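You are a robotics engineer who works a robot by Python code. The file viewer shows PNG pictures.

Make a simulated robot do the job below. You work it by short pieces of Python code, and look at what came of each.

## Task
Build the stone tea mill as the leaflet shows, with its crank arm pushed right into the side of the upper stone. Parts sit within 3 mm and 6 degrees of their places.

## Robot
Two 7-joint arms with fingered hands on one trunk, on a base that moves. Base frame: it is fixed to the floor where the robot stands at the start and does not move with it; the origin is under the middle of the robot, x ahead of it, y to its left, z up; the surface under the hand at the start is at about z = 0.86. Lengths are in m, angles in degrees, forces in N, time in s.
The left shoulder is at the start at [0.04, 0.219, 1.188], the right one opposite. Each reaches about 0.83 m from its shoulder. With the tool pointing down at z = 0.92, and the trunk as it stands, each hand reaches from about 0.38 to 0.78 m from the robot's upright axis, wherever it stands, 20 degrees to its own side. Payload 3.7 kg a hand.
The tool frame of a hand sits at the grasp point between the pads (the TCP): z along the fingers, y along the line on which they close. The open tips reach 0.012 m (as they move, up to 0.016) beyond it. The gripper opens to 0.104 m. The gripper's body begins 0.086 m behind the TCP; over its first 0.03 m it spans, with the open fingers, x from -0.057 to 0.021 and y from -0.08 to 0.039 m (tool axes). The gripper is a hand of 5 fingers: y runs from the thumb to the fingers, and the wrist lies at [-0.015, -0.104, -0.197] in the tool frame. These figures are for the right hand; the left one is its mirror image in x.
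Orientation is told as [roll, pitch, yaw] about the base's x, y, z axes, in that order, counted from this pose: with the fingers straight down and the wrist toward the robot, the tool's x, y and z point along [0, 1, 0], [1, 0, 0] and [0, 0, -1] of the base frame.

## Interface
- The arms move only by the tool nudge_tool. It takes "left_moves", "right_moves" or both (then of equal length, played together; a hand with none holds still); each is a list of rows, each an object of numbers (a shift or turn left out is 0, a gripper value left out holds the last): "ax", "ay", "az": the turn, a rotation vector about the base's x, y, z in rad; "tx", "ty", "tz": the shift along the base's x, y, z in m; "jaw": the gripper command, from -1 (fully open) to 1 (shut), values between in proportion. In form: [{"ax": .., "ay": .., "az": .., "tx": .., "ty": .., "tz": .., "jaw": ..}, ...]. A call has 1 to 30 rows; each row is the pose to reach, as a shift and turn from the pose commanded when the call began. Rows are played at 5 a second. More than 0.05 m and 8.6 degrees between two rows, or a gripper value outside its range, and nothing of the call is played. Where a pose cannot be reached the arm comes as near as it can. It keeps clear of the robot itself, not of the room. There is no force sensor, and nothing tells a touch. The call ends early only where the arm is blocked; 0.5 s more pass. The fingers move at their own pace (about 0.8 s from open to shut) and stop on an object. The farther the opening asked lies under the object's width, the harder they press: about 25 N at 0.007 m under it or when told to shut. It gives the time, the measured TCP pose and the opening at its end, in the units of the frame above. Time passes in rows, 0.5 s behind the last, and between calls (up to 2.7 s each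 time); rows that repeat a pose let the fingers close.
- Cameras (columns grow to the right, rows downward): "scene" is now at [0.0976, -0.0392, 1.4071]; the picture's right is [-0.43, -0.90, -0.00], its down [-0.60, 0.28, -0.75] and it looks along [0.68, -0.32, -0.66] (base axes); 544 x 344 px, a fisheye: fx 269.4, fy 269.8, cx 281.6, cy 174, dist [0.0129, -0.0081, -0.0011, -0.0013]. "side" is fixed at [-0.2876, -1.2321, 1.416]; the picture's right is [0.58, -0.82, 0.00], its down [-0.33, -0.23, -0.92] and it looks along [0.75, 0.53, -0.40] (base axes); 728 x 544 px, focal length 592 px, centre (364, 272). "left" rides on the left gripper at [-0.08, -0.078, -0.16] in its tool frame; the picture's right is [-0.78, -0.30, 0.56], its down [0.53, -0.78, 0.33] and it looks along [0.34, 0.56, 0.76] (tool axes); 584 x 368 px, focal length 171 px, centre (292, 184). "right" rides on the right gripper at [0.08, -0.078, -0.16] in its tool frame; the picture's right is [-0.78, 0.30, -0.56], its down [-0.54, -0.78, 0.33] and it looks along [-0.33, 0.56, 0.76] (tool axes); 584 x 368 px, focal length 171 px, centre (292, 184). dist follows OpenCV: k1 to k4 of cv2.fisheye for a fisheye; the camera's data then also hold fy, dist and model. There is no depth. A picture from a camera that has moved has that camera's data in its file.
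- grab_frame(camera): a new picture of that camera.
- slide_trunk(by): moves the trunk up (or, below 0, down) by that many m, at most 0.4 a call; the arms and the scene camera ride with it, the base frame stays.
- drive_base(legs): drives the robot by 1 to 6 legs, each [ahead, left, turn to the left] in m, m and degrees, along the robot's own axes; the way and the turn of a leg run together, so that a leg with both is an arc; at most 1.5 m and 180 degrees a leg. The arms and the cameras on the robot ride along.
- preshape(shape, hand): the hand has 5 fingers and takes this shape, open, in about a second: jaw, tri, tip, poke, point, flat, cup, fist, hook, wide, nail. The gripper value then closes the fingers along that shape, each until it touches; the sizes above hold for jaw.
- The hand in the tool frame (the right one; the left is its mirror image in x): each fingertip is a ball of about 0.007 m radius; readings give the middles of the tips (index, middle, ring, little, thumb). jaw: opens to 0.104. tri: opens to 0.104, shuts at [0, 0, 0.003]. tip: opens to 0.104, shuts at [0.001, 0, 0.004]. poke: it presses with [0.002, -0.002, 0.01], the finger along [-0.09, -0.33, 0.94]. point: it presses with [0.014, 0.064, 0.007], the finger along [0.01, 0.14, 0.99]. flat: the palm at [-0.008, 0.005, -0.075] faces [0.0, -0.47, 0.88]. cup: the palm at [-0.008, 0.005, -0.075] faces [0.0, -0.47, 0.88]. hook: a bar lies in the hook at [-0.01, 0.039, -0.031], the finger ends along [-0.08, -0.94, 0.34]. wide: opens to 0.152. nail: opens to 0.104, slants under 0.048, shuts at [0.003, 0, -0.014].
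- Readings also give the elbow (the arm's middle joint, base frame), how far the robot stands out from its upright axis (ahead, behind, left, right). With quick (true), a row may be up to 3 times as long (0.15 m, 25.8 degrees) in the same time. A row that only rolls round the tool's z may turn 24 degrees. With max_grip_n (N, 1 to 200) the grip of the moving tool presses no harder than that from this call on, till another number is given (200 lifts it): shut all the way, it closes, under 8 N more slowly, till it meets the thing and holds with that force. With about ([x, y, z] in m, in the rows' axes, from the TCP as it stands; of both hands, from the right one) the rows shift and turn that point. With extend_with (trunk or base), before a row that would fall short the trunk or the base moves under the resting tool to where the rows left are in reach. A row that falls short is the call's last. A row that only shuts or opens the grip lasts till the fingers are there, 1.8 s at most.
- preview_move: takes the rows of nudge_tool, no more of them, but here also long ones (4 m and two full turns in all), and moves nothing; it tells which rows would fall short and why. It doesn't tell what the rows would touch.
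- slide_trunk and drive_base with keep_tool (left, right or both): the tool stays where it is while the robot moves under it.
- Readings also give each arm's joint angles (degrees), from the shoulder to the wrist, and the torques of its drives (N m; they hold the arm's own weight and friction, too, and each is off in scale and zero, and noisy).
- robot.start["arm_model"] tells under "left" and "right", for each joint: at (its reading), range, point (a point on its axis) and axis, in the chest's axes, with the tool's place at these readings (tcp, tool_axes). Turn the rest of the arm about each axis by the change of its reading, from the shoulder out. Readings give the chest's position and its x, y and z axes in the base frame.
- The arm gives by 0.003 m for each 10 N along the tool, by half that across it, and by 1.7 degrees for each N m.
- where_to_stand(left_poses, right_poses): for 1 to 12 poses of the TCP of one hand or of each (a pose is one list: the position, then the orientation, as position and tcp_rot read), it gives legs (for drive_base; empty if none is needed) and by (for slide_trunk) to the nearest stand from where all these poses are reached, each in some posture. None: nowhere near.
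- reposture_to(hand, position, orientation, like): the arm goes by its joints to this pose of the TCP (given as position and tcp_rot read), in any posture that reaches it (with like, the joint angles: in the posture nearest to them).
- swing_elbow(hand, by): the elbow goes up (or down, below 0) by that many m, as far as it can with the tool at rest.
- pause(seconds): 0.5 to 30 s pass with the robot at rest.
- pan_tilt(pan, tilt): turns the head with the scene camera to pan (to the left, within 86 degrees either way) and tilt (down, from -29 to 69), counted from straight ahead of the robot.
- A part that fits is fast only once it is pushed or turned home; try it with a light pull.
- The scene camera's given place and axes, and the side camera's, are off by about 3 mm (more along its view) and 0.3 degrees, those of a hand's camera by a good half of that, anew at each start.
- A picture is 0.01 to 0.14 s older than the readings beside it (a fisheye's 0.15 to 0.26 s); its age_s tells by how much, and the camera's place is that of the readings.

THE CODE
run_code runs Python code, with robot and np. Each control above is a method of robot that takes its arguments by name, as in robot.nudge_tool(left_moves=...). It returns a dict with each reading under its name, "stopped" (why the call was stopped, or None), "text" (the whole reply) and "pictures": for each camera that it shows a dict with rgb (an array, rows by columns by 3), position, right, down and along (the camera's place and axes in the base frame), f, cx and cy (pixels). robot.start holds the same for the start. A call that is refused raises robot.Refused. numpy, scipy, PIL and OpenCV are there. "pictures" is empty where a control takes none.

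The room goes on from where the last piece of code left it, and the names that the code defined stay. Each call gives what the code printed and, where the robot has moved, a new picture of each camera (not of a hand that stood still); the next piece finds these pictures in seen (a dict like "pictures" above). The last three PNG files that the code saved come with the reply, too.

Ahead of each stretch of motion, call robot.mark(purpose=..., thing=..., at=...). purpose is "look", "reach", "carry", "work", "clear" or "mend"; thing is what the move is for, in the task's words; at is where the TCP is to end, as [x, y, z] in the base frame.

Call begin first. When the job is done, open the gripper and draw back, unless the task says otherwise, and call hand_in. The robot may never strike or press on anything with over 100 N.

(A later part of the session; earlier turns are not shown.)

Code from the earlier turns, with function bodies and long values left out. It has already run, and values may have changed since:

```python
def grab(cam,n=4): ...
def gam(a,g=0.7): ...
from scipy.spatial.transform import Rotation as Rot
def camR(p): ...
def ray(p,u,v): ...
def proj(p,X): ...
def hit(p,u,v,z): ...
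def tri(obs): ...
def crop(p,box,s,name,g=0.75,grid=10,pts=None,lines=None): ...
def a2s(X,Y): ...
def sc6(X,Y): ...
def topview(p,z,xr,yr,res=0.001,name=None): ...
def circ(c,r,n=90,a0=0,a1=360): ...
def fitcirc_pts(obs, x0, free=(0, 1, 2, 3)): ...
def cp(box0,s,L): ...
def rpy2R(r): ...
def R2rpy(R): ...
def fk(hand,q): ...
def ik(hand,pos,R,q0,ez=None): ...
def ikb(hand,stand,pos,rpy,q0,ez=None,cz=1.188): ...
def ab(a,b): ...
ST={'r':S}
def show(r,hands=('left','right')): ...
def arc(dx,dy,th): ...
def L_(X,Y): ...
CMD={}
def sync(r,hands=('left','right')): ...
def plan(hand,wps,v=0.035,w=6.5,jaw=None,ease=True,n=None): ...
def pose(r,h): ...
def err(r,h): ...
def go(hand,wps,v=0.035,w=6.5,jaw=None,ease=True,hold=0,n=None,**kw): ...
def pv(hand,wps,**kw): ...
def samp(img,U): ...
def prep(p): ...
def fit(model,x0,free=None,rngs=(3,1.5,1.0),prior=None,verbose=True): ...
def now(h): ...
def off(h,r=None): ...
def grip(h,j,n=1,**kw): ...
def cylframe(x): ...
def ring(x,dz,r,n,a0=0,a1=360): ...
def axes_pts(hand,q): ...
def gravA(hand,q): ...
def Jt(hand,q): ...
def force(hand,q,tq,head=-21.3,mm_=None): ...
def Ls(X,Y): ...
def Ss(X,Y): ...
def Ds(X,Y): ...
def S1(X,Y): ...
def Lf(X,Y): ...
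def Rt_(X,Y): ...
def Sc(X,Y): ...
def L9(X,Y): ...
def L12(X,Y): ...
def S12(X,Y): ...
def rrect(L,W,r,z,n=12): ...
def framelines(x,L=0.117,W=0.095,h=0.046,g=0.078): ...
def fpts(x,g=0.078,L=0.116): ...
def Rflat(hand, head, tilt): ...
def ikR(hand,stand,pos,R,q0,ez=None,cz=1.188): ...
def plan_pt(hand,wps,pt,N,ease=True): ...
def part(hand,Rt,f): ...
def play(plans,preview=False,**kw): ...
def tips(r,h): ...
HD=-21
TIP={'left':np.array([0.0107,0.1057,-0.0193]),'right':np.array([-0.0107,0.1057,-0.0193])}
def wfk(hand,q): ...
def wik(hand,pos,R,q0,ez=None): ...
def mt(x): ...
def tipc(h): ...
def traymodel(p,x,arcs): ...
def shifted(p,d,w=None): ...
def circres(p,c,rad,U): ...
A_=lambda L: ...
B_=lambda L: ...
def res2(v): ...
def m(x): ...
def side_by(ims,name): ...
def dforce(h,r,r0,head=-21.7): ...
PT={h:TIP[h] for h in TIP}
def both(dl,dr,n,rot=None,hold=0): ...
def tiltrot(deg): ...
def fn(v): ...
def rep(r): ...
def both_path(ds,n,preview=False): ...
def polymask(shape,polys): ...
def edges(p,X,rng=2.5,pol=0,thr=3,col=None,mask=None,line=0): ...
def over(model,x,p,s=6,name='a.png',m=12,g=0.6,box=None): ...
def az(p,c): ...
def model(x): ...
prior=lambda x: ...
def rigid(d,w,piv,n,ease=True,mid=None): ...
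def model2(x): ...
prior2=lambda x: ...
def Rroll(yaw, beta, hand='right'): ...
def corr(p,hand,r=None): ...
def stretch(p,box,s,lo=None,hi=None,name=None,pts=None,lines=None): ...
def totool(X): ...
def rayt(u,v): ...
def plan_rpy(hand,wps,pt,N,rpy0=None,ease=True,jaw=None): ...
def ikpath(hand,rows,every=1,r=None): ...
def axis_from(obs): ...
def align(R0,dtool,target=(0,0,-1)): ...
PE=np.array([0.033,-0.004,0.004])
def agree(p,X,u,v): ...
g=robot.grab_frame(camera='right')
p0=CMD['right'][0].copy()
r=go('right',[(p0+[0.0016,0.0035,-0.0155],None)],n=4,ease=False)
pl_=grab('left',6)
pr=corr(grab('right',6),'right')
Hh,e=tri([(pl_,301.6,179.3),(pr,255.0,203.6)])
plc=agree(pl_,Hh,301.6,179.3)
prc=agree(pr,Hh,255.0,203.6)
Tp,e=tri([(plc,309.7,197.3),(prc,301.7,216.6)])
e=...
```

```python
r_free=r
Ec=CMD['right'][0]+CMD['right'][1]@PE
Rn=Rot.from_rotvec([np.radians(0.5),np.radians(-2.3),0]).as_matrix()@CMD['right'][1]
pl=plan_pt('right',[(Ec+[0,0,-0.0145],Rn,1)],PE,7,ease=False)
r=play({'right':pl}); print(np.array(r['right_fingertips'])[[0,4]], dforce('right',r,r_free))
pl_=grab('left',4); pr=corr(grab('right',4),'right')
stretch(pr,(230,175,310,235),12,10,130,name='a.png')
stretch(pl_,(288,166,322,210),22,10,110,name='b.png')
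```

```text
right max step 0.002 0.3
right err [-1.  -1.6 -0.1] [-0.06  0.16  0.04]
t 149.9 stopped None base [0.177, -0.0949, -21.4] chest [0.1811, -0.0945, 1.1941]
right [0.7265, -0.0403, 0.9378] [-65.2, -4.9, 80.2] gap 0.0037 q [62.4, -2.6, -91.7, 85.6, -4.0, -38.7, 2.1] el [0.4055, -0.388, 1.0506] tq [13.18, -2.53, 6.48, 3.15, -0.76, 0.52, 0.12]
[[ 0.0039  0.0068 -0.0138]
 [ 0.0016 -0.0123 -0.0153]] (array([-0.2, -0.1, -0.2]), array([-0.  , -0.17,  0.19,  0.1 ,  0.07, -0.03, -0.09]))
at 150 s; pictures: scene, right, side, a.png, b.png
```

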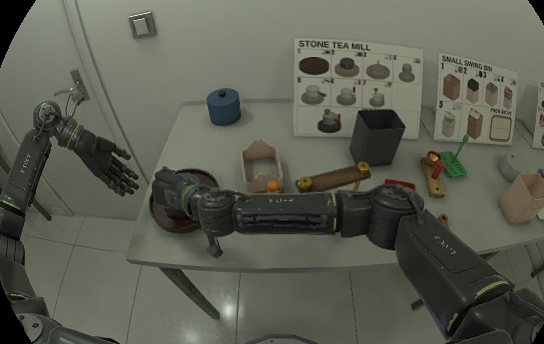

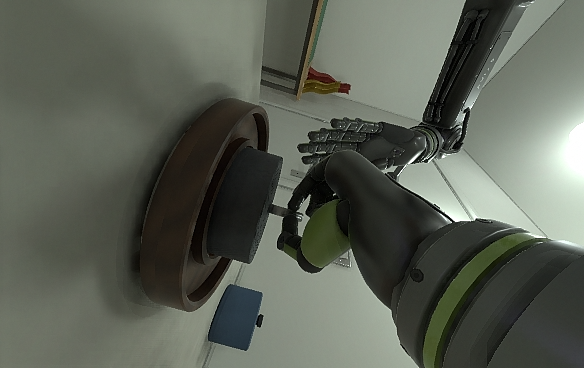

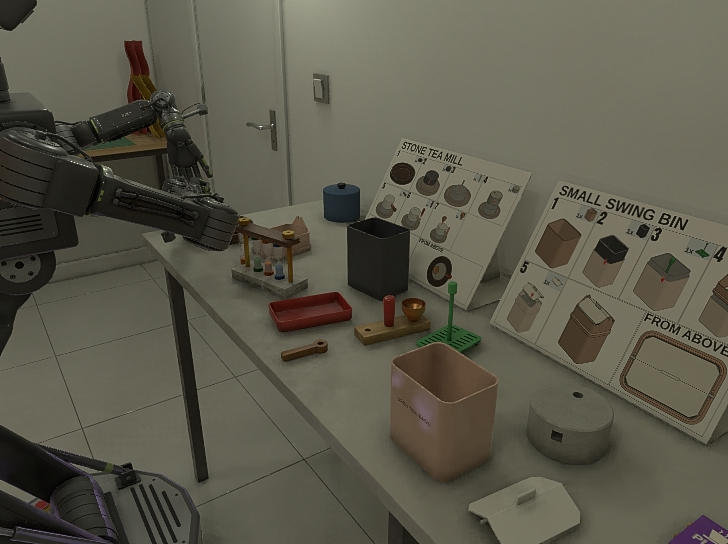

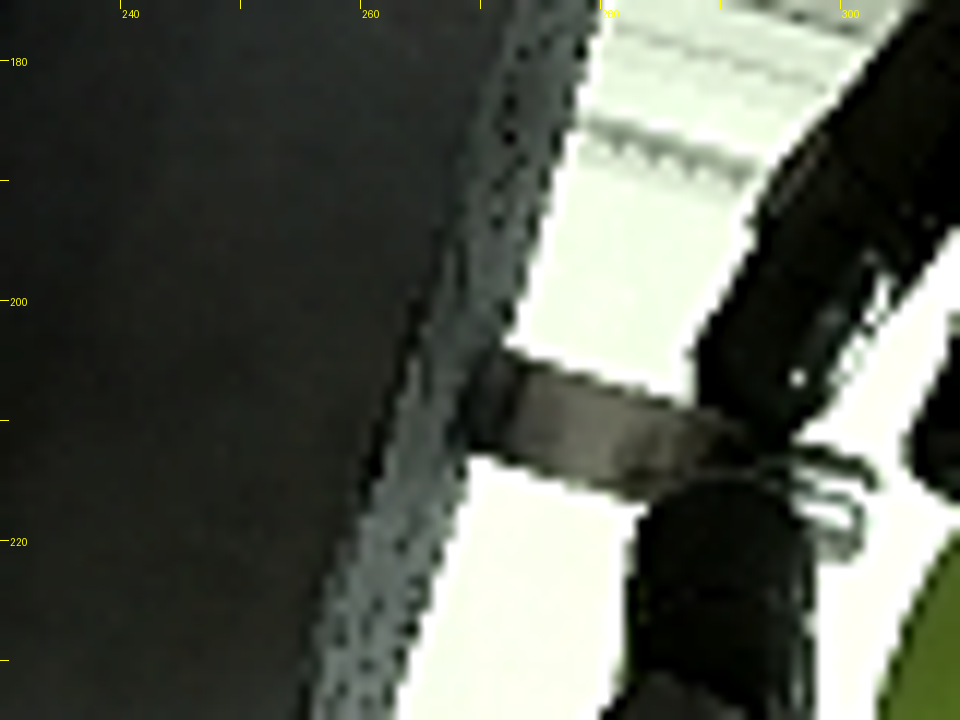

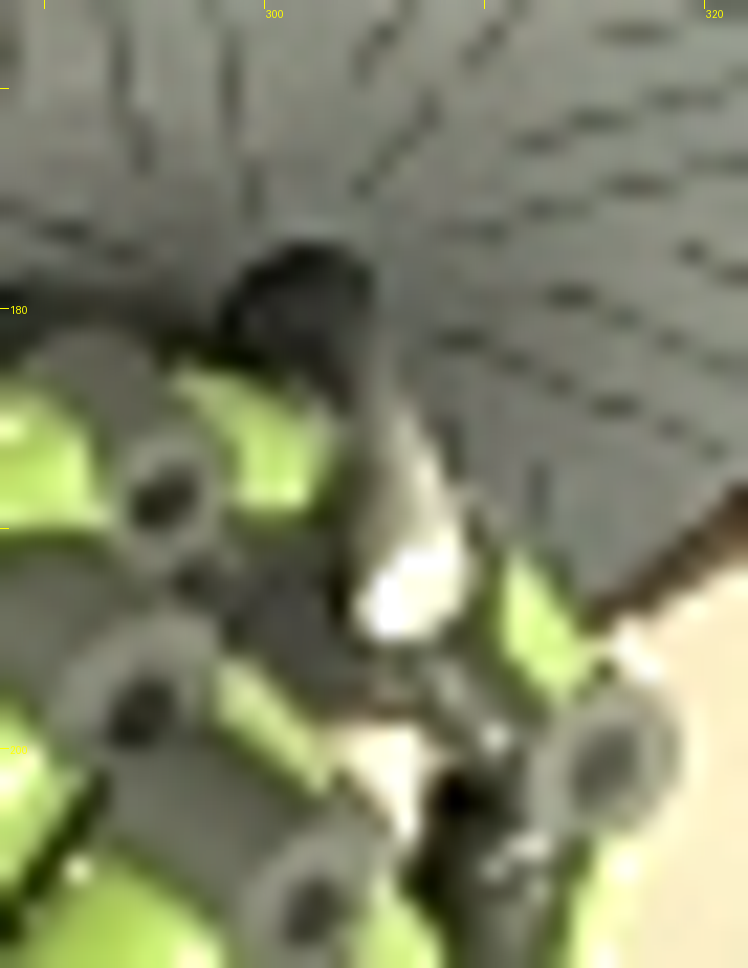

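```python
robot.mark(purpose="work",thing="steel pin",at=list(CMD['right'][0]+[0,0,-0.012]))
p0=CMD['right'][0].copy()
r=go('right',[(p0+[0,0,-0.0115],None)],n=5,ease=False); print(np.array(r['right_fingertips'])[[0,4]], dforce('right',r,r_free))
pl_=grab('left',4); pr=corr(grab('right',4),'right')
stretch(pr,(250,175,330,255),10,10,130,name='a.png')
stretch(pl_,(288,166,322,210),22,10,110,name='b.png')
```

```text
rows 5 err mm/deg [0.5 0.2 1.4] [-0.15  0.18 -0.06]
t 151.2 stopped None base [0.177, -0.0949, -21.4] chest [0.1811, -0.0946, 1.1941]
right [0.728, -0.0385, 0.9278] [-65.2, -4.8, 80.1] gap 0.0037 q [60.8, -2.8, -91.8, 84.4, -5.8, -37.8, 2.4] el [0.4013, -0.3814, 1.0417] tq [12.87, -3.19, 6.07, 3.34, -0.68, 0.58, 0.19]
[[ 0.0039  0.0068 -0.0138]
 [ 0.0016 -0.0123 -0.0153]] (array([-0.3, -1.4,  0.4]), array([-0.05, -0.26,  0.1 ,  0.16,  0.09, -0.05,  0.  ]))
at 151 s; pictures: scene, right, side, a.png, b.png
```

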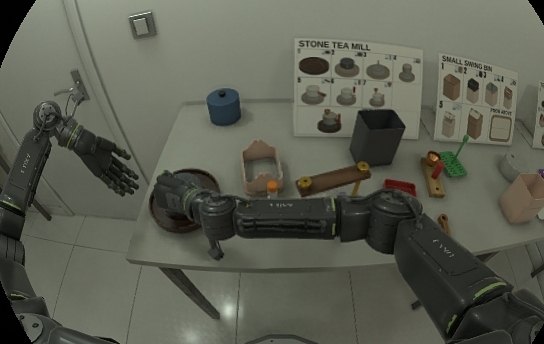

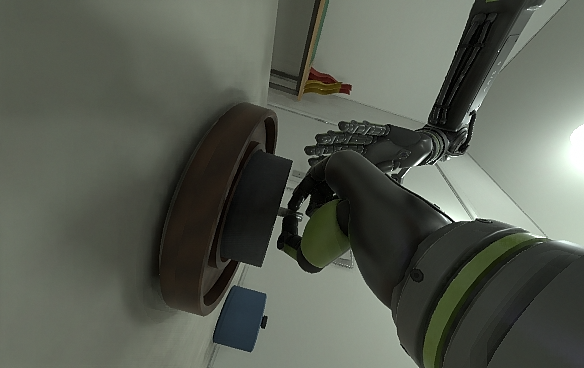

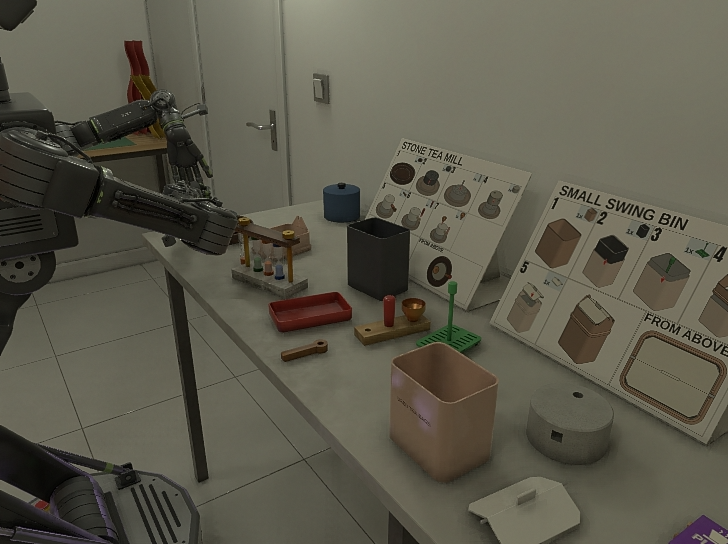

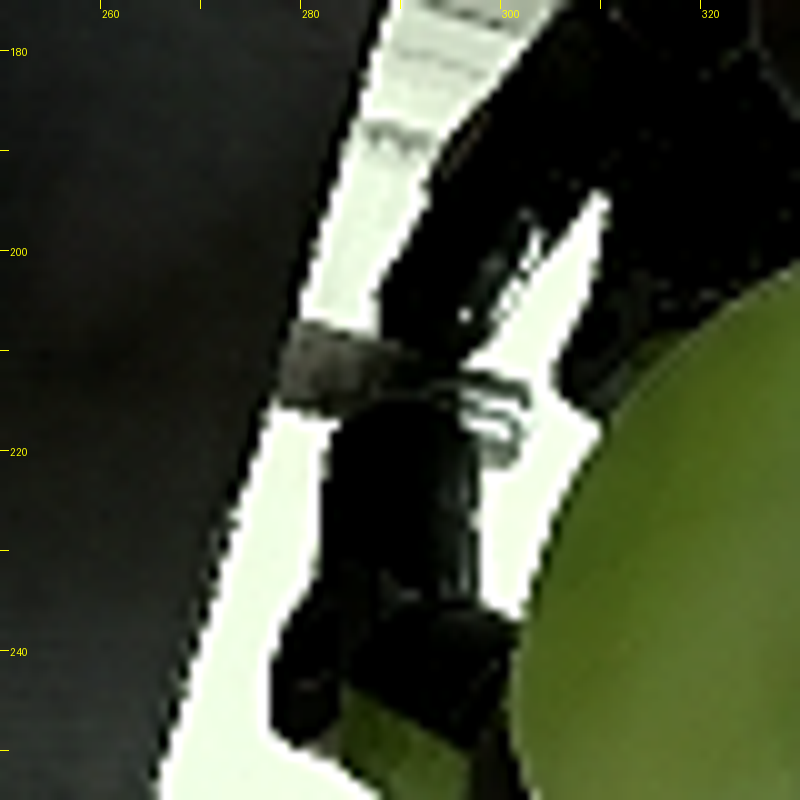

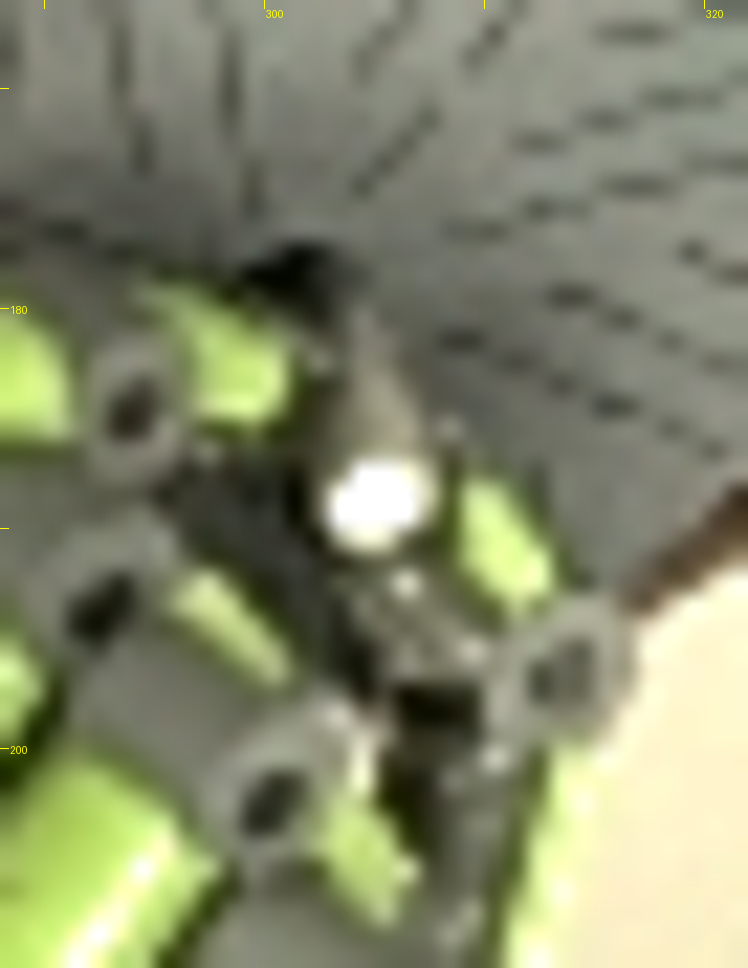

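```python
p0=CMD['right'][0].copy()
r=go('right',[(p0+[0,0,-0.0045],None)],n=3,ease=False); print(np.array(r['right_fingertips'])[[0,4]], dforce('right',r,r_free))
pl_=grab('left',4); pr=corr(grab('right',4),'right')
stretch(pr,(250,175,330,255),10,10,130,name='a.png')
stretch(pl_,(288,166,322,210),22,10,110,name='b.png')
```

```text
rows 3 err mm/deg [-0.5  1.2  0.5] [-0.15  0.18  0.04]
t 152.2 stopped None base [0.177, -0.0949, -21.4] chest [0.1799, -0.0964, 1.1943]
right [0.727, -0.0375, 0.9224] [-65.2, -4.8, 80.2] gap 0.0037 q [60.2, -2.9, -91.8, 83.6, -6.6, -37.1, 2.5] el [0.4008, -0.3823, 1.0382] tq [11.68, -2.3, 5.32, 3.02, -0.35, 0.43, 0.23]
[[ 0.0039  0.0068 -0.0138]
 [ 0.0016 -0.0123 -0.0153]] (array([0.4, 0.3, 1.8]), array([-0.48, -0.12,  0.26,  0.09,  0.23, -0.03,  0.14]))
at 152 s; pictures: scene, right, side, a.png, b.png
```

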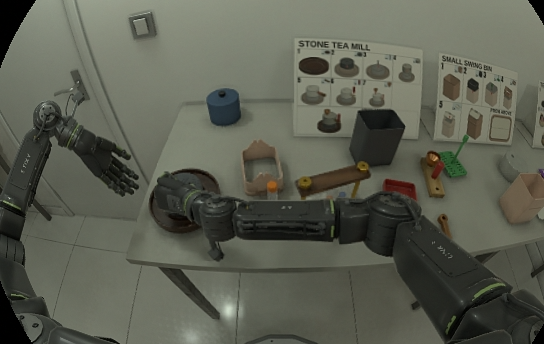

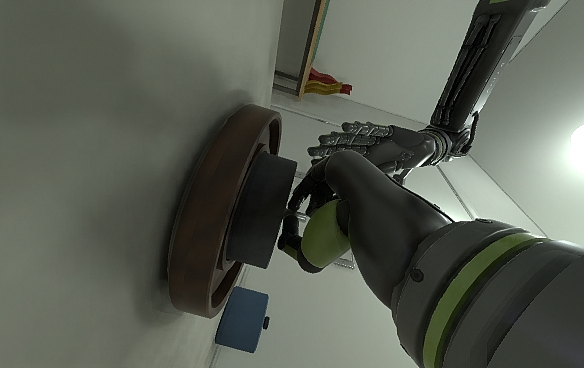

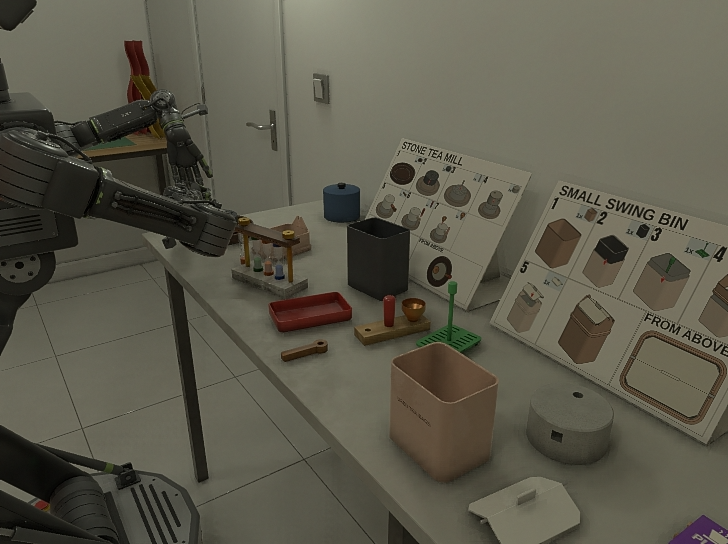

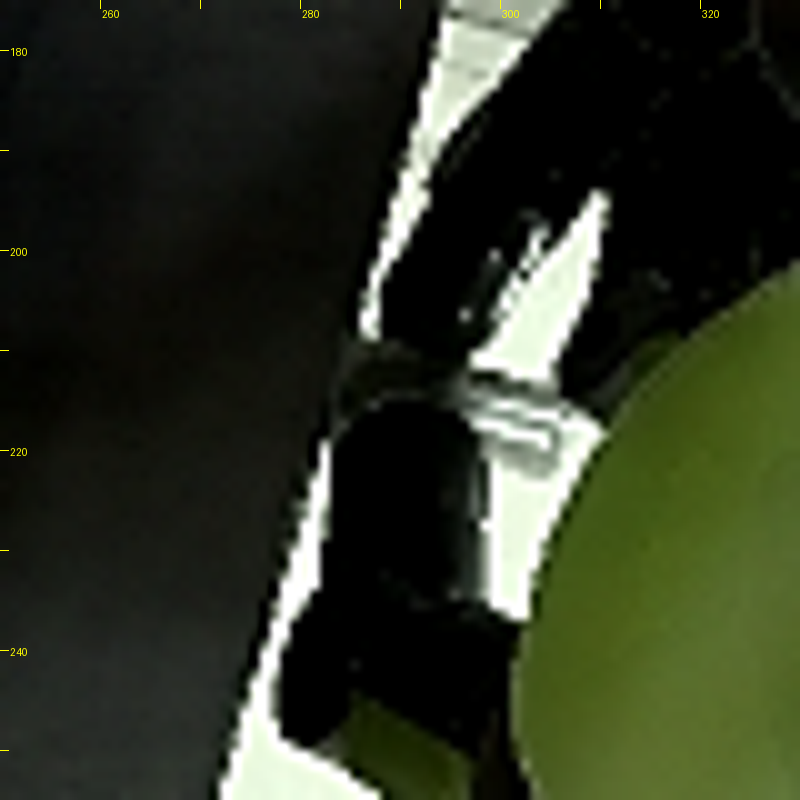

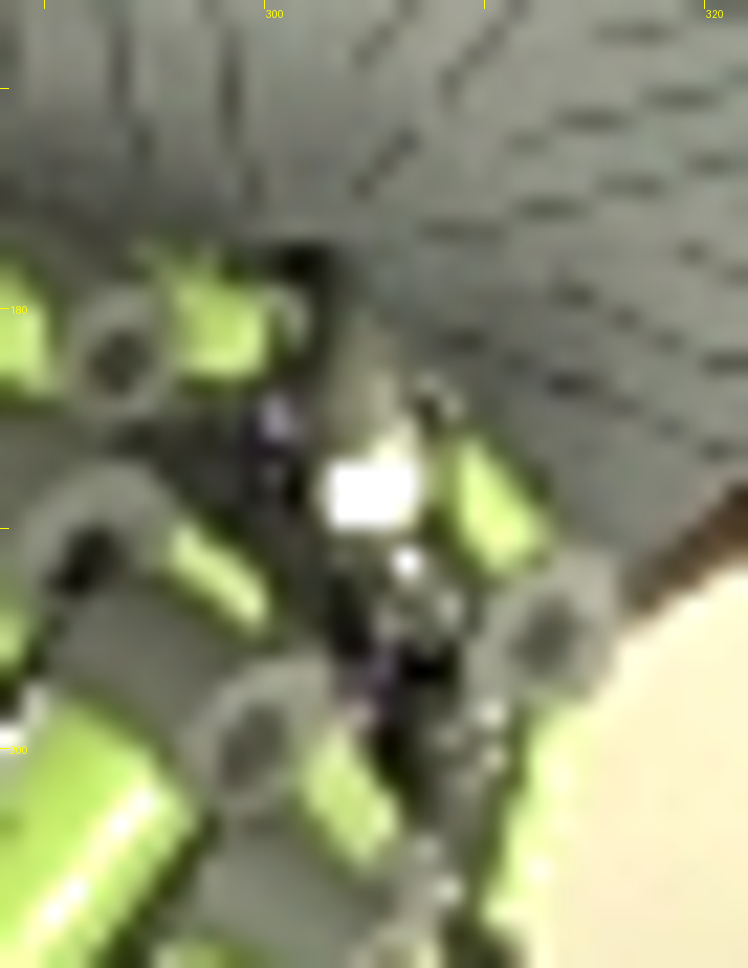

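```python
pr_prev=pr; pl_prev=pl_
rows=[dict(jaw=1.0),dict(tz=-0.0012,jaw=1.0),dict(tz=-0.0025,jaw=1.0)]
r=robot.nudge_tool(right_moves=rows,max_grip_n=20); ST['r']=r
CMD['right']=(CMD['right'][0]+[0,0,-0.0025],CMD['right'][1]); show(r,('right',)); print(err(r,'right'))
print(np.array(r['right_fingertips'])[[0,4]], dforce('right',r,r_free))
pl_=grab('left',4); pr=corr(grab('right',4),'right')
stretch(pr,(250,175,330,255),10,10,130,name='a.png')
stretch(pl_,(288,166,322,210),22,10,110,name='b.png')
```

```text
t 153.0 stopped None base [0.177, -0.0949, -21.4] chest [0.1791, -0.0957, 1.1955]
right [0.7266, -0.0398, 0.9206] [-65.2, -4.7, 80.2] gap 0.0021 q [60.1, -2.9, -91.8, 83.5, -6.6, -36.9, 2.5] el [0.4008, -0.3823, 1.0382] tq [11.84, -2.21, 4.72, 2.19, 0.03, 0.5, 0.26]
(array([-0.9, -1.1,  1.2]), array([-0.25,  0.19,  0.04]))
[[ 0.0042  0.007  -0.0129]
 [ 0.0012 -0.0123 -0.0149]] (array([-0.8, -3. ,  3.8]), array([ 0.22,  0.4 ,  0.27, -0.21,  0.47,  0.08,  0.25]))
at 153 s; pictures: scene, side, a.png, b.png
```

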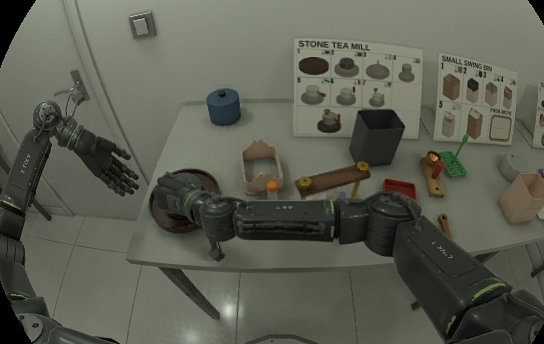

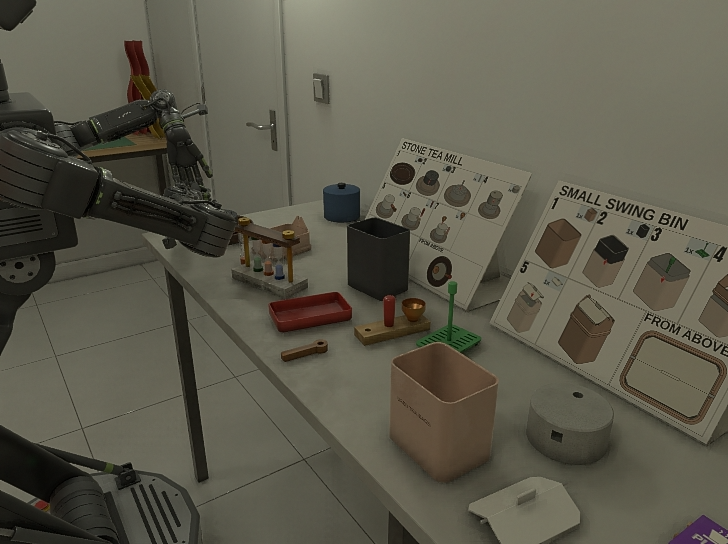

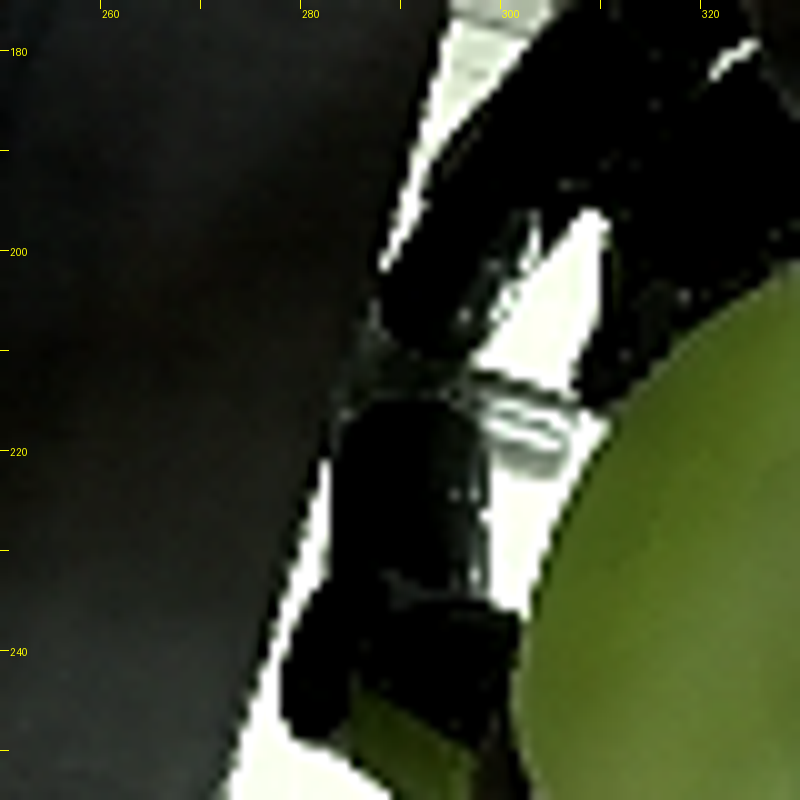

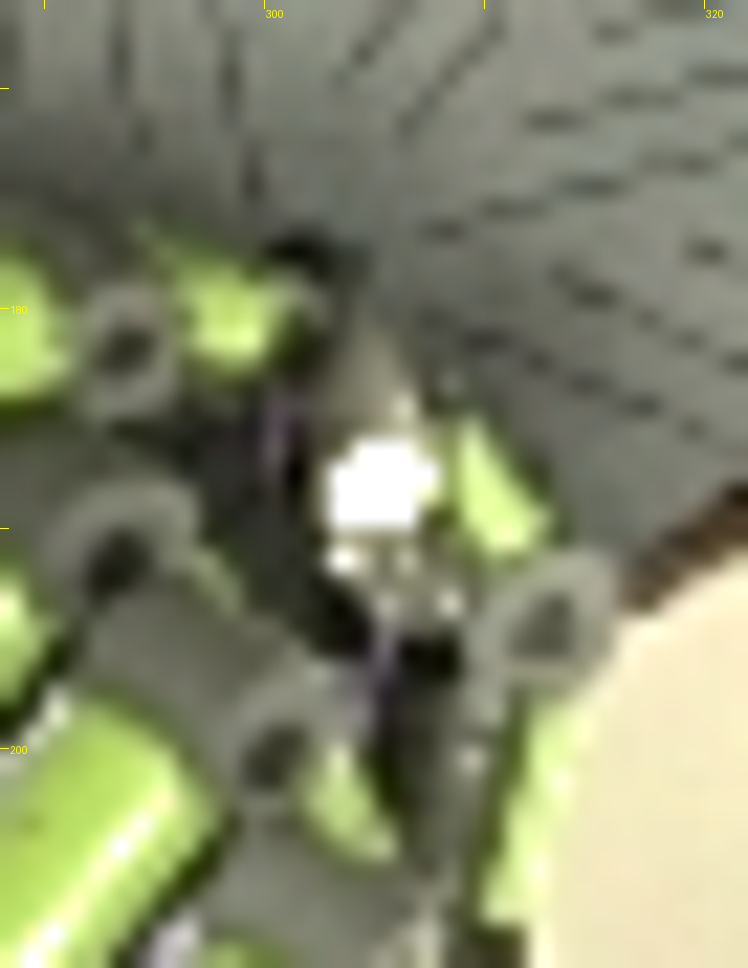

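```python
print(robot.start['text'][:2500])
CU=np.array([0.4255,-1.0765,0.892]); CM=np.array([0.7167,-0.0405,0.944])
print(TIP,PT,HD)
def pair(C,hd,off=0.0645,fw=0.011,tilt=15,spl=4):
    F=Rot.from_euler('z',hd,degrees=True).apply([1,0,0]); L=Rot.from_euler('z',hd,degrees=True).apply([0,1,0]); out={}
    for h,s in (('left',1),('right',-1)):
        Rr=Rflat(h,hd+s*spl,tilt); t=C+s*off*L+fw*F; out[h]=(t-Rr@TIP[h],Rr,t)
    return out
qL=[45,62,-27,82,-73,95,-73]; qR=[100,20,-90,90,60,-90,60]
for nm,C,bs,hds in [('pick',CU,(-1.19,-1.15,-1.11),(-21,-33,-40)),('place',CM,(-0.124,-0.17,-0.22),(-15,-5,5))]:
    for b in bs:
        st=list(ab(-0.32,b))[:2]+[-21]
        for hd in hds:
            P=pair(C,hd,0.03,tilt=22)
            o=[ikR(h,st,P[h][0],P[h][1],q0,None,1.195) for h,q0 in (('left',qL),('right',qR))]
            print(nm,b,hd,o[0][0],o[0][1],o[1][0],o[1][1])
```

```text
time: 0.0
left_position: [0.3561, -0.0592, 1.1883]
left_tcp_rot: [0.0, 0.1, 0.0]
left_finger_gap: 0.1035
left_shape: jaw
left_fingertips: [[-0.0055, 0.0571, 0.0037], [0.0115, 0.0589, 0.0037], [0.0278, 0.0596, 0.0002], [0.0429, 0.0569, -0.0194], [0.0, -0.0596, 0.0018]]
left_joint angles: [126.6, 9.0, -83.6, 108.4, -88.4, 96.1, -80.4]
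left_joint torques: [7.42, 4.35, 3.13, -4.21, -1.11, 0.12, -0.07]
left_elbow: [0.2914, 0.2486, 1.3791]
right_position: [0.342, -0.4829, 1.1029]
right_tcp_rot: [0.1, 0.1, 0.1]
right_finger_gap: 0.1037
right_shape: jaw
right_fingertips: [[0.0067, 0.0587, 0.0033], [-0.0108, 0.0584, 0.0041], [-0.0275, 0.0589, -0.0005], [-0.0426, 0.057, -0.0188], [-0.0001, -0.0587, 0.0019]]
right_joint angles: [-17.3, 71.1, 58.3, 116.3, 81.2, -97.0, 9.9]
right_joint torques: [4.5, 15.41, 5.12, 0.75, -0.15, 0.89, 0.09]
right_elbow: [0.0238, -0.5275, 1.1046]
trunk travel left (down, up): [-0.425, 0.046]
robot x, y, heading: [-0.0024, 0.0029, 0.0]
stands out: [0.433, 0.327, 0.304, 0.588]
chest position: [0.0012, -0.0029, 1.1881]
chest axes: [[1.0, 0.0, -0.001], [0.0, 1.0, 0.0023], [0.001, -0.0023, 1.0]]
head pan, tilt: [-25.3, 41.1]
{'left': array([ 0.0107,  0.1057, -0.0193]), 'right': array([-0.0107,  0.1057, -0.0193])} {'left': array([ 0.0107,  0.1057, -0.0193]), 'right': array([-0.0107,  0.1057, -0.0193])} -21
pick -1.19 -21 [ 63.  16. -45.  58. -93.  78. -59.] 0.0 [ 69.  22. -63.  59. 104. -70. 119.] 0.0
pick -1.19 -33 [ 70.   9. -45.  38. -89.  87. -78.] 0.0 [ 68.  29. -66.  73.  97. -58. 138.] 0.0
pick -1.19 -40 [ 81.  -2. -53.   8. -81.  92. -98.] 0.0004 [ 66.  31. -66.  80.  89. -54. 151.] 0.0
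pick -1.15 -21 [ 64.  11. -46.  56. -95.  76. -57.] 0.0 [ 69.  27. -63.  59. 107. -72. 116.] 0.0
pick -1.15 -33 [ 71.   4. -46.  34. -90.  85. -77.] 0.0 [ 68.  34. -67.  73. 102. -59. 134.] 0.0
pick -1.15 -40 [ 82.  -5. -74.   8. -61.  87. -96.] 0.0021 [ 68.  36. -68.  80.  96. -54. 146.] 0.0
pick -1.11 -21 [ 65.   6. -48.  53. -96.  74. -55.] 0.0 [ 69.  30. -62.  58. 109. -74. 112.] 0.0
pick -1.11 -33 [ 73.  -2. -47.  28. -91.  82. -78.] 0.0 [ 69.  38. -67.  73. 106. -61. 129.] 0.0
pick -1.11 -40 [ 82.  -9. -82.   8. -54.  83. -94.] 0.0048 [ 69.  41. -70.  80. 102. -54. 140.] 0.0
place -0.124 -15 [ 53.  28. -40.  98. -98.  79. -29.] 0.0 [ 75.  36. -72.  87. 111. -65. 131.] 0.0
place -0.124 -5 [  49.   28.  -37.  106. -108.   79.  -17.] 0.0 [ 75.  30. -69.  77. 114. -75. 119.] 0.0
place -0.124 5 [  44.   25.  -34.  112. -120.   82.   -5.] 0.0 [ 75.  24. -67.  66. 115. -85. 108.] 0.0
place -0.17 -15 [ 52.  35. -38.  98. -93.  80. -34.] 0.0 [ 74.  29. -70.  86. 106. -64. 136.] 0.0
place -0.17 -5 [  48.   35.  -35.  106. -102.   78.  -21.] 0.0 [ 74.  24. -68.  75. 111. -73. 123.] 0.0
place -0.17 5 [  43.   33.  -32.  113. -113.   80.   -9.] 0.0 [ 75.  18. -66.  64. 112. -84. 111.] 0.0
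place -0.22 -15 [ 50.  41. -35.  97. -87.  81. -40.] 0.0 [ 73.  21. -69.  82. 100. -64. 141.] 0.0
place -0.22 -5 [ 46.  43. -33. 105. -95.  77. -27.] 0.0 [ 74.  16. -67.  72. 106. -73. 126.] 0.0
place -0.22 5 [  41.   42.  -29.  113. -105.   77.  -14.] 0.0 [ 75.  10. -64.  59. 108. -83. 113.] 0.0
at 153 s; pictures: none, as the robot has not moved
```

```python
st=list(ab(-0.32,-1.19))+[-21] if len(ab(-0.32,-1.19))==2 else list(ab(-0.32,-1.19))[:2]+[-21]
print(st)
for a_ in (0.27,0.17):
  for z in (0.892,1.06):
    for hd in (-33,-21,-5):
        C=np.r_[np.array(ab(a_,-1.19))[:2],z]
        for off,tl in ((0.095,15),(0.035,22)):
            P=pair(C,hd,off,tilt=tl)
            o=[ikR(h,st,P[h][0],P[h][1],q0,None,1.195) for h,q0 in (('left',qL),('right',qR))]
            print(a_,z,hd,off,o[0][0],o[0][1],o[1][0],o[1][1],o[1][2][2])
```

```text
[np.float64(-0.12252000000000002), np.float64(-0.8625400000000001), -21]
0.27 0.892 -33 0.095 [ 74.  11. -48.  32. -92.  91. -83.] 0.0 [ 72.  34. -70.  76.  98. -63. 139.] 0.0 1.117
0.27 0.892 -33 0.035 [ 70.   9. -45.  36. -89.  88. -80.] 0.0 [ 68.  29. -66.  73.  97. -58. 138.] 0.0 1.097
0.27 0.892 -21 0.095 [ 65.  21. -46.  58. -94.  84. -60.] 0.0 [ 73.  26. -65.  58. 102. -75. 119.] 0.0 1.117
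0.27 0.892 -21 0.035 [ 63.  17. -44.  58. -92.  79. -60.] 0.0 [ 70.  22. -63.  58. 104. -70. 119.] 0.0 1.1
0.27 0.892 -5 0.095 [  56.   27.  -42.   80. -104.   78.  -35.] 0.0 [ 82.   2. -53.   8.  92. -93.  82.] 0.0004 1.165
0.27 0.892 -5 0.035 [  55.   22.  -42.   77. -105.   71.  -36.] 0.0 [ 76.   6. -56.  24. 102. -89.  91.] 0.0 1.132
0.27 1.06 -33 0.095 [ 92.   8. -46.  24. -90. 103. -76.] 0.0 [ 89.  32. -67.  73. 105. -78. 147.] 0.0 1.202
0.27 1.06 -33 0.035 [ 87.   8. -43.  34. -86.  98. -68.] 0.0 [ 86.  28. -64.  72. 103. -71. 148.] 0.0 1.185
0.27 1.06 -21 0.095 [ 83.  19. -44.  55. -90.  97. -51.] 0.0 [ 89.  24. -63.  55. 107. -88. 128.] 0.0 1.203
0.27 1.06 -21 0.035 [ 80.  16. -43.  57. -88.  90. -48.] 0.0 [ 86.  21. -61.  57. 108. -81. 130.] 0.0 1.188
0.27 1.06 -5 0.095 [ 76.  25. -42.  78. -96.  91. -25.] 0.0 [  97.    2.  -37.    8.   79. -105.   92.] 0.003 1.252
0.27 1.06 -5 0.035 [ 74.  21. -41.  76. -98.  83. -25.] 0.0 [  93.    5.  -53.   21.  104. -100.  101.] 0.0 1.223
0.17 0.892 -33 0.095 [ 58.  28. -45.  78. -90.  90. -59.] 0.0 [ 73.  48. -78. 104.  94. -54. 156.] 0.0 1.134
0.17 0.892 -33 0.035 [ 55.  24. -44.  80. -88.  84. -57.] 0.0 [ 67.  42. -73. 102.  90. -50. 157.] 0.0 1.104
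0.17 0.892 -21 0.095 [ 52.  33. -42.  92. -95.  83. -43.] 0.0 [ 73.  43. -77.  92. 105. -62. 135.] 0.0 1.132
0.17 0.892 -21 0.035 [ 50.  28. -42.  92. -95.  77. -42.] 0.0 [ 69.  39. -74.  92. 105. -56. 135.] 0.0 1.11
0.17 0.892 -5 0.095 [  43.   35.  -37.  108. -108.   80.  -21.] 0.0 [ 73.  33. -71.  73. 110. -77. 113.] 0.0 1.121
0.17 0.892 -5 0.035 [  42.   28.  -37.  105. -111.   75.  -22.] 0.0 [ 69.  30. -69.  76. 112. -72. 114.] 0.0 1.103
0.17 1.06 -33 0.095 [ 77.  25. -42.  76. -82. 102. -47.] 0.0 [ 94.  47. -75. 101. 109. -69. 161.] 0.0 1.219
0.17 1.06 -33 0.035 [ 73.  23. -42.  79. -80.  95. -43.] 0.0 [ 89.  42. -72. 101. 105. -62. 164.] 0.0 1.199
0.17 1.06 -21 0.095 [ 73.  31. -40.  89. -85.  96. -31.] 0.0 [ 92.  42. -73.  89. 116. -76. 143.] 0.0 1.213
0.17 1.06 -21 0.035 [ 70.  26. -40.  91. -86.  89. -29.] 0.0 [ 88.  38. -71.  91. 115. -69. 146.] 0.0 1.196
0.17 1.06 -5 0.095 [ 69.  34. -38. 105. -93.  93.  -8.] 0.0 [ 90.  31. -68.  71. 118. -90. 123.] 0.0 1.205
0.17 1.06 -5 0.035 [ 66.  28. -37. 104. -98.  86.  -8.] 0.0 [ 87.  30. -67.  75. 120. -83. 126.] 0.0 1.19
at 153 s; pictures: none, as the robot has not moved
```

```python
robot.mark(purpose="clear",thing="steel pin",at=[0.715,-0.05,1.0])
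rows=[dict(tz=0.003,jaw=0.55),dict(tz=0.004,jaw=0.55),dict(tz=0.014,jaw=0.55),dict(tz=0.034,jaw=0.55),dict(tz=0.058,tx=-0.003,ty=-0.004,jaw=0.55),dict(tz=0.078,tx=-0.008,ty=-0.014,jaw=0.55),dict(tz=0.09,tx=-0.012,ty=-0.025,jaw=0.55)]
r=robot.nudge_tool(right_moves=rows,max_grip_n=200); ST['r']=r
CMD['right']=(CMD['right'][0]+[-0.012,-0.025,0.09],CMD['right'][1]); show(r,('right',)); print(err(r,'right'))
pl_=grab('left',6); pr=corr(grab('right',6),'right')
u=proj(pr,Hh+[0,0,0.012]); stretch(pr,(int(u[0]-30),int(u[1]-30),int(u[0]+30),int(u[1]+30)),14,10,130,name='a.png',pts=[Hh,Hh+[0,0,0.023]])
stretch(pl_,(285,162,322,200),22,10,150,name='b.png')
```

```text
t 154.8 stopped None base [0.177, -0.0949, -21.4] chest [0.1802, -0.0966, 1.1944]
right [0.7135, -0.0646, 1.0111] [-65.2, -4.8, 80.1] gap 0.0239 q [71.4, 2.7, -89.3, 97.3, 7.3, -45.0, -0.9] el [0.4165, -0.4213, 1.0941] tq [13.9, -1.0, 7.0, 2.03, -0.68, 0.48, 0.14]
(array([-2. , -0.9,  1.7]), array([-0.15,  0.18, -0.06]))
at 155 s; pictures: scene, right, side, a.png, b.png
```

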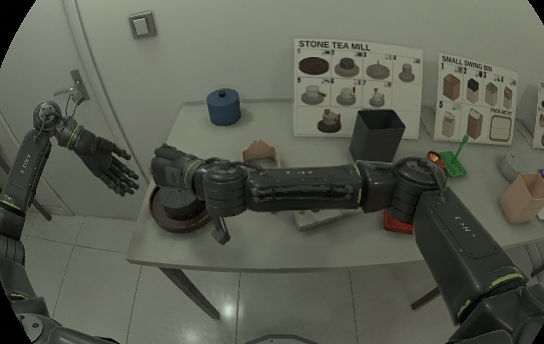

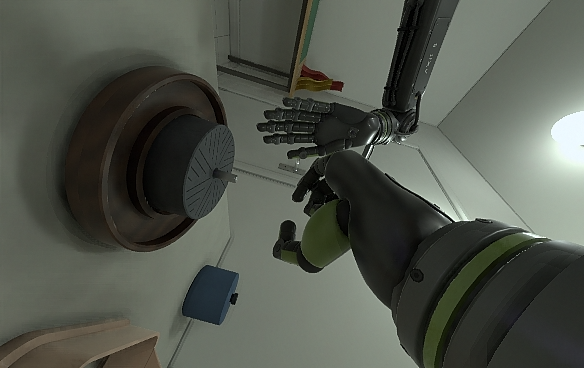

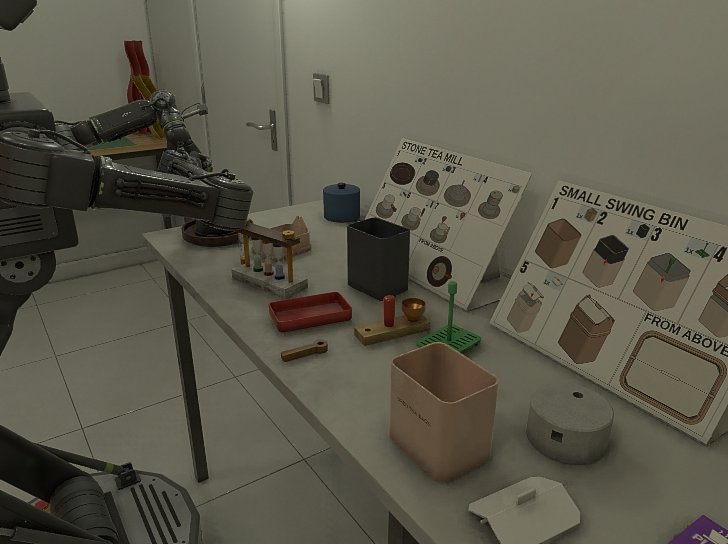

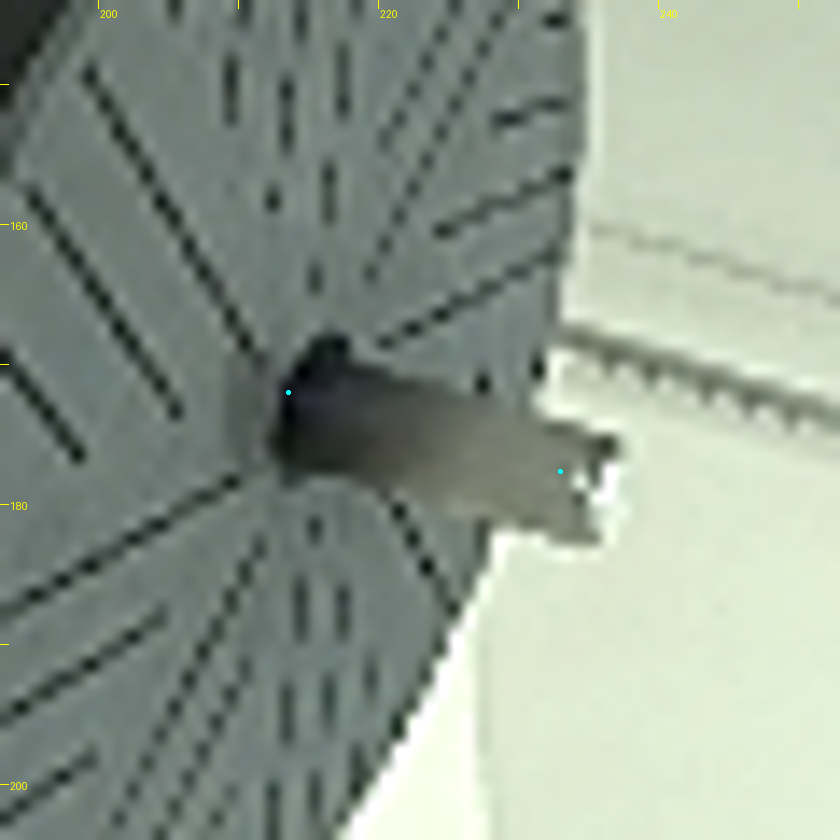

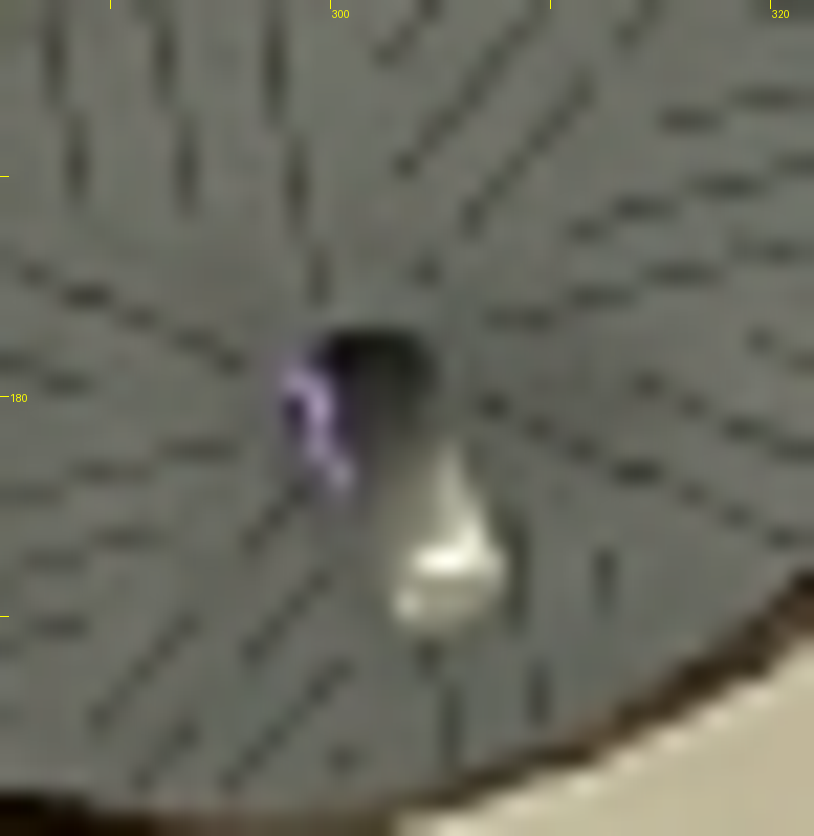

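```python
Hh,e=tri([(pl_,301.6,179.3),(pr,215.2,172.7)]); print(Hh,e)
plc=agree(pl_,Hh,301.6,179.3); prc=agree(pr,Hh,215.2,172.7)
Tp,e=tri([(plc,305.2,188.6),(prc,235.7,179.3)]); print('top',Tp-Hh,e)
PIN_OFF=Tp-Hh
st_now=r['robot x, y, heading']
def rel2base(C,st_from,st_to):
    Ra=Rot.from_euler('z',st_from[2],degrees=True).as_matrix(); Rb=Rot.from_euler('z',st_to[2],degrees=True).as_matrix()
    return Rb@Ra.T@(np.array(C)-[st_from[0],st_from[1],0])+[st_to[0],st_to[1],0]
stp=list(np.array(ab(-0.32,-1.21))[:2])+[-21]
Cd=rel2base([CU[0],CU[1],1.075],stp,st_now)-0.04*np.array([0.934,-0.356,0]); print(Cd)
P=pair(Cd,-33.4,0.10)
for h in P: print(h,P[h][0],R2rpy(P[h][1]),np.degrees(Rot.from_matrix(P[h][1]@CMD[h][1].T).magnitude()))
tr0=tipc('right'); print(tr0,P['right'][2])
plR=plan_pt('right',[(tr0*0.5+P['right'][2]*0.5+[-0.01,-0.01,0.05],part('right',P['right'][1],0.5),1),(P['right'][2],P['right'][1],1)],TIP['right'],26)
ikpath('right',plR[0],3)
tl0=tipc('left')
plL=plan_pt('left',[(tl0+[0.0,-0.01,0.07],part('left',P['left'][1],0.2),1),(tl0*0.5+P['left'][2]*0.5+[0,0.02,0.06],part('left',P['left'][1],0.6),1),(P['left'][2],P['left'][1],1)],TIP['left'],26)
ikpath('left',plL[0],5)
play({'left':plL,'right':plR},preview=True)
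```

```text
[ 0.7179 -0.0396  0.9171] [ 1.03  0.17 -0.05 -0.64]
top [-0.0002 -0.0008  0.0248] [ 0.12  0.03 -0.01 -0.08]
[ 0.6934 -0.2798  1.075 ]
left [ 0.746  -0.2449  1.1736] [ 0.     76.8972 60.6   ] 12.301056214505245
right [ 0.682  -0.3419  1.1736] [  -0.       76.8972 -127.4   ] 125.3053088990063
[0.7203 0.0408 1.0363] [ 0.6475 -0.3694  1.075 ]
right max step 0.025 5.1
0 [ 0.716 -0.073  1.017] [-66.  -4.  82.] [ 73.   5. -90.  98.   9. -42.  -2.] 0.0 el [ 0.415 -0.427  1.104] cam [ 0.528 -0.123  1.002]
3 [ 0.722 -0.126  1.062] [-73.   6.  90.] [ 88.  15. -97. 102.  20. -30. -11.] 0.0 el [ 0.402 -0.481  1.185] cam [ 0.546 -0.208  1.042]
6 [ 0.726 -0.174  1.105] [-78.  18.  99.] [ 106.   20. -111.  101.   28.  -12.  -19.] 0.0 el [ 0.374 -0.503  1.275] cam [ 0.568 -0.288  1.087]
9 [ 0.728 -0.215  1.141] [-81.  29. 107.] [ 121.   21. -125.   98.   27.    7.  -21.] 0.0 el [ 0.345 -0.498  1.342] cam [ 0.593 -0.355  1.132]
12 [ 0.727 -0.248  1.166] [-83.  42. 115.] [ 128.   21. -133.   93.   19.   21.  -25.] 0.0 el [ 0.326 -0.494  1.37 ] cam [ 0.617 -0.409  1.173]
15 [ 0.722 -0.276  1.182] [-82.  54. 125.] [ 131.   22. -136.   88.   11.   32.  -30.] 0.0 el [ 0.315 -0.494  1.381] cam [ 0.638 -0.449  1.211]
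18 [ 0.713 -0.299  1.19 ] [-76.  66. 140.] [ 133.   23. -138.   84.    4.   40.  -39.] 0.0 el [ 0.306 -0.498  1.387] cam [ 0.653 -0.477  1.245]
21 [ 0.699 -0.321  1.188] [-53.  75. 171.] [ 134.   24. -139.   83.   -3.   45.  -48.] 0.0 el [ 0.297 -0.502  1.39 ] cam [ 0.661 -0.493  1.272]
24 [ 0.684 -0.339  1.176] [  -6.   77. -134.] [ 135.   26. -141.   85.  -10.   47.  -58.] 0.0 el [ 0.288 -0.509  1.391] cam [ 0.662 -0.5    1.285]
25 [ 0.682 -0.342  1.174] [   0.   77. -127.] [ 135.   27. -141.   85.  -11.   47.  -59.] 0.0 el [ 0.286 -0.51   1.391] cam [ 0.662 -0.5    1.286]
left max step 0.021 0.7
0 [0.741 0.023 1.04 ] [-11.  78.  62.] [ 47.  61. -28.  82. -73.  96. -72.] 0.0 el [0.515 0.305 1.098] cam [0.855 0.134 1.153]
5 [0.741 0.018 1.083] [-10.  78.  62.] [ 54.  60. -28.  81. -73. 102. -68.] 0.0 el [0.529 0.294 1.11 ] cam [0.857 0.127 1.196]
10 [ 0.74  -0.002  1.125] [-8. 78. 62.] [ 63.  56. -31.  78. -73. 107. -64.] 0.0 el [0.551 0.272 1.125] cam [0.862 0.101 1.238]
15 [ 0.743 -0.076  1.162] [-5. 77. 61.] [ 74.  44. -36.  73. -76. 109. -59.] 0.0 el [0.586 0.212 1.144] cam [0.87  0.019 1.275]
20 [ 0.745 -0.161  1.171] [-2. 77. 61.] [ 80.  32. -40.  65. -81. 108. -58.] 0.0 el [0.607 0.144 1.161] cam [ 0.878 -0.074  1.284]
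25 [ 0.746 -0.245  1.174] [ 0. 77. 61.] [ 86.  19. -44.  51. -84. 105. -62.] 0.0 el [0.611 0.071 1.186] cam [ 0.883 -0.164  1.286]
every row is in reach
left fingertips at the last pose, as now bent (base frame): [[0.778, -0.209, 1.085], [0.757, -0.2, 1.074], [0.739, -0.187, 1.084], [0.724, -0.17, 1.107], [0.81, -0.211, 1.128]]
right fingertips at the last pose, as now bent (base frame): [[0.672, -0.357, 1.158], [0.647, -0.374, 1.188], [0.63, -0.369, 1.193], [0.617, -0.366, 1.196], [0.677, -0.351, 1.196]]
at 155 s; pictures: scene, side
```

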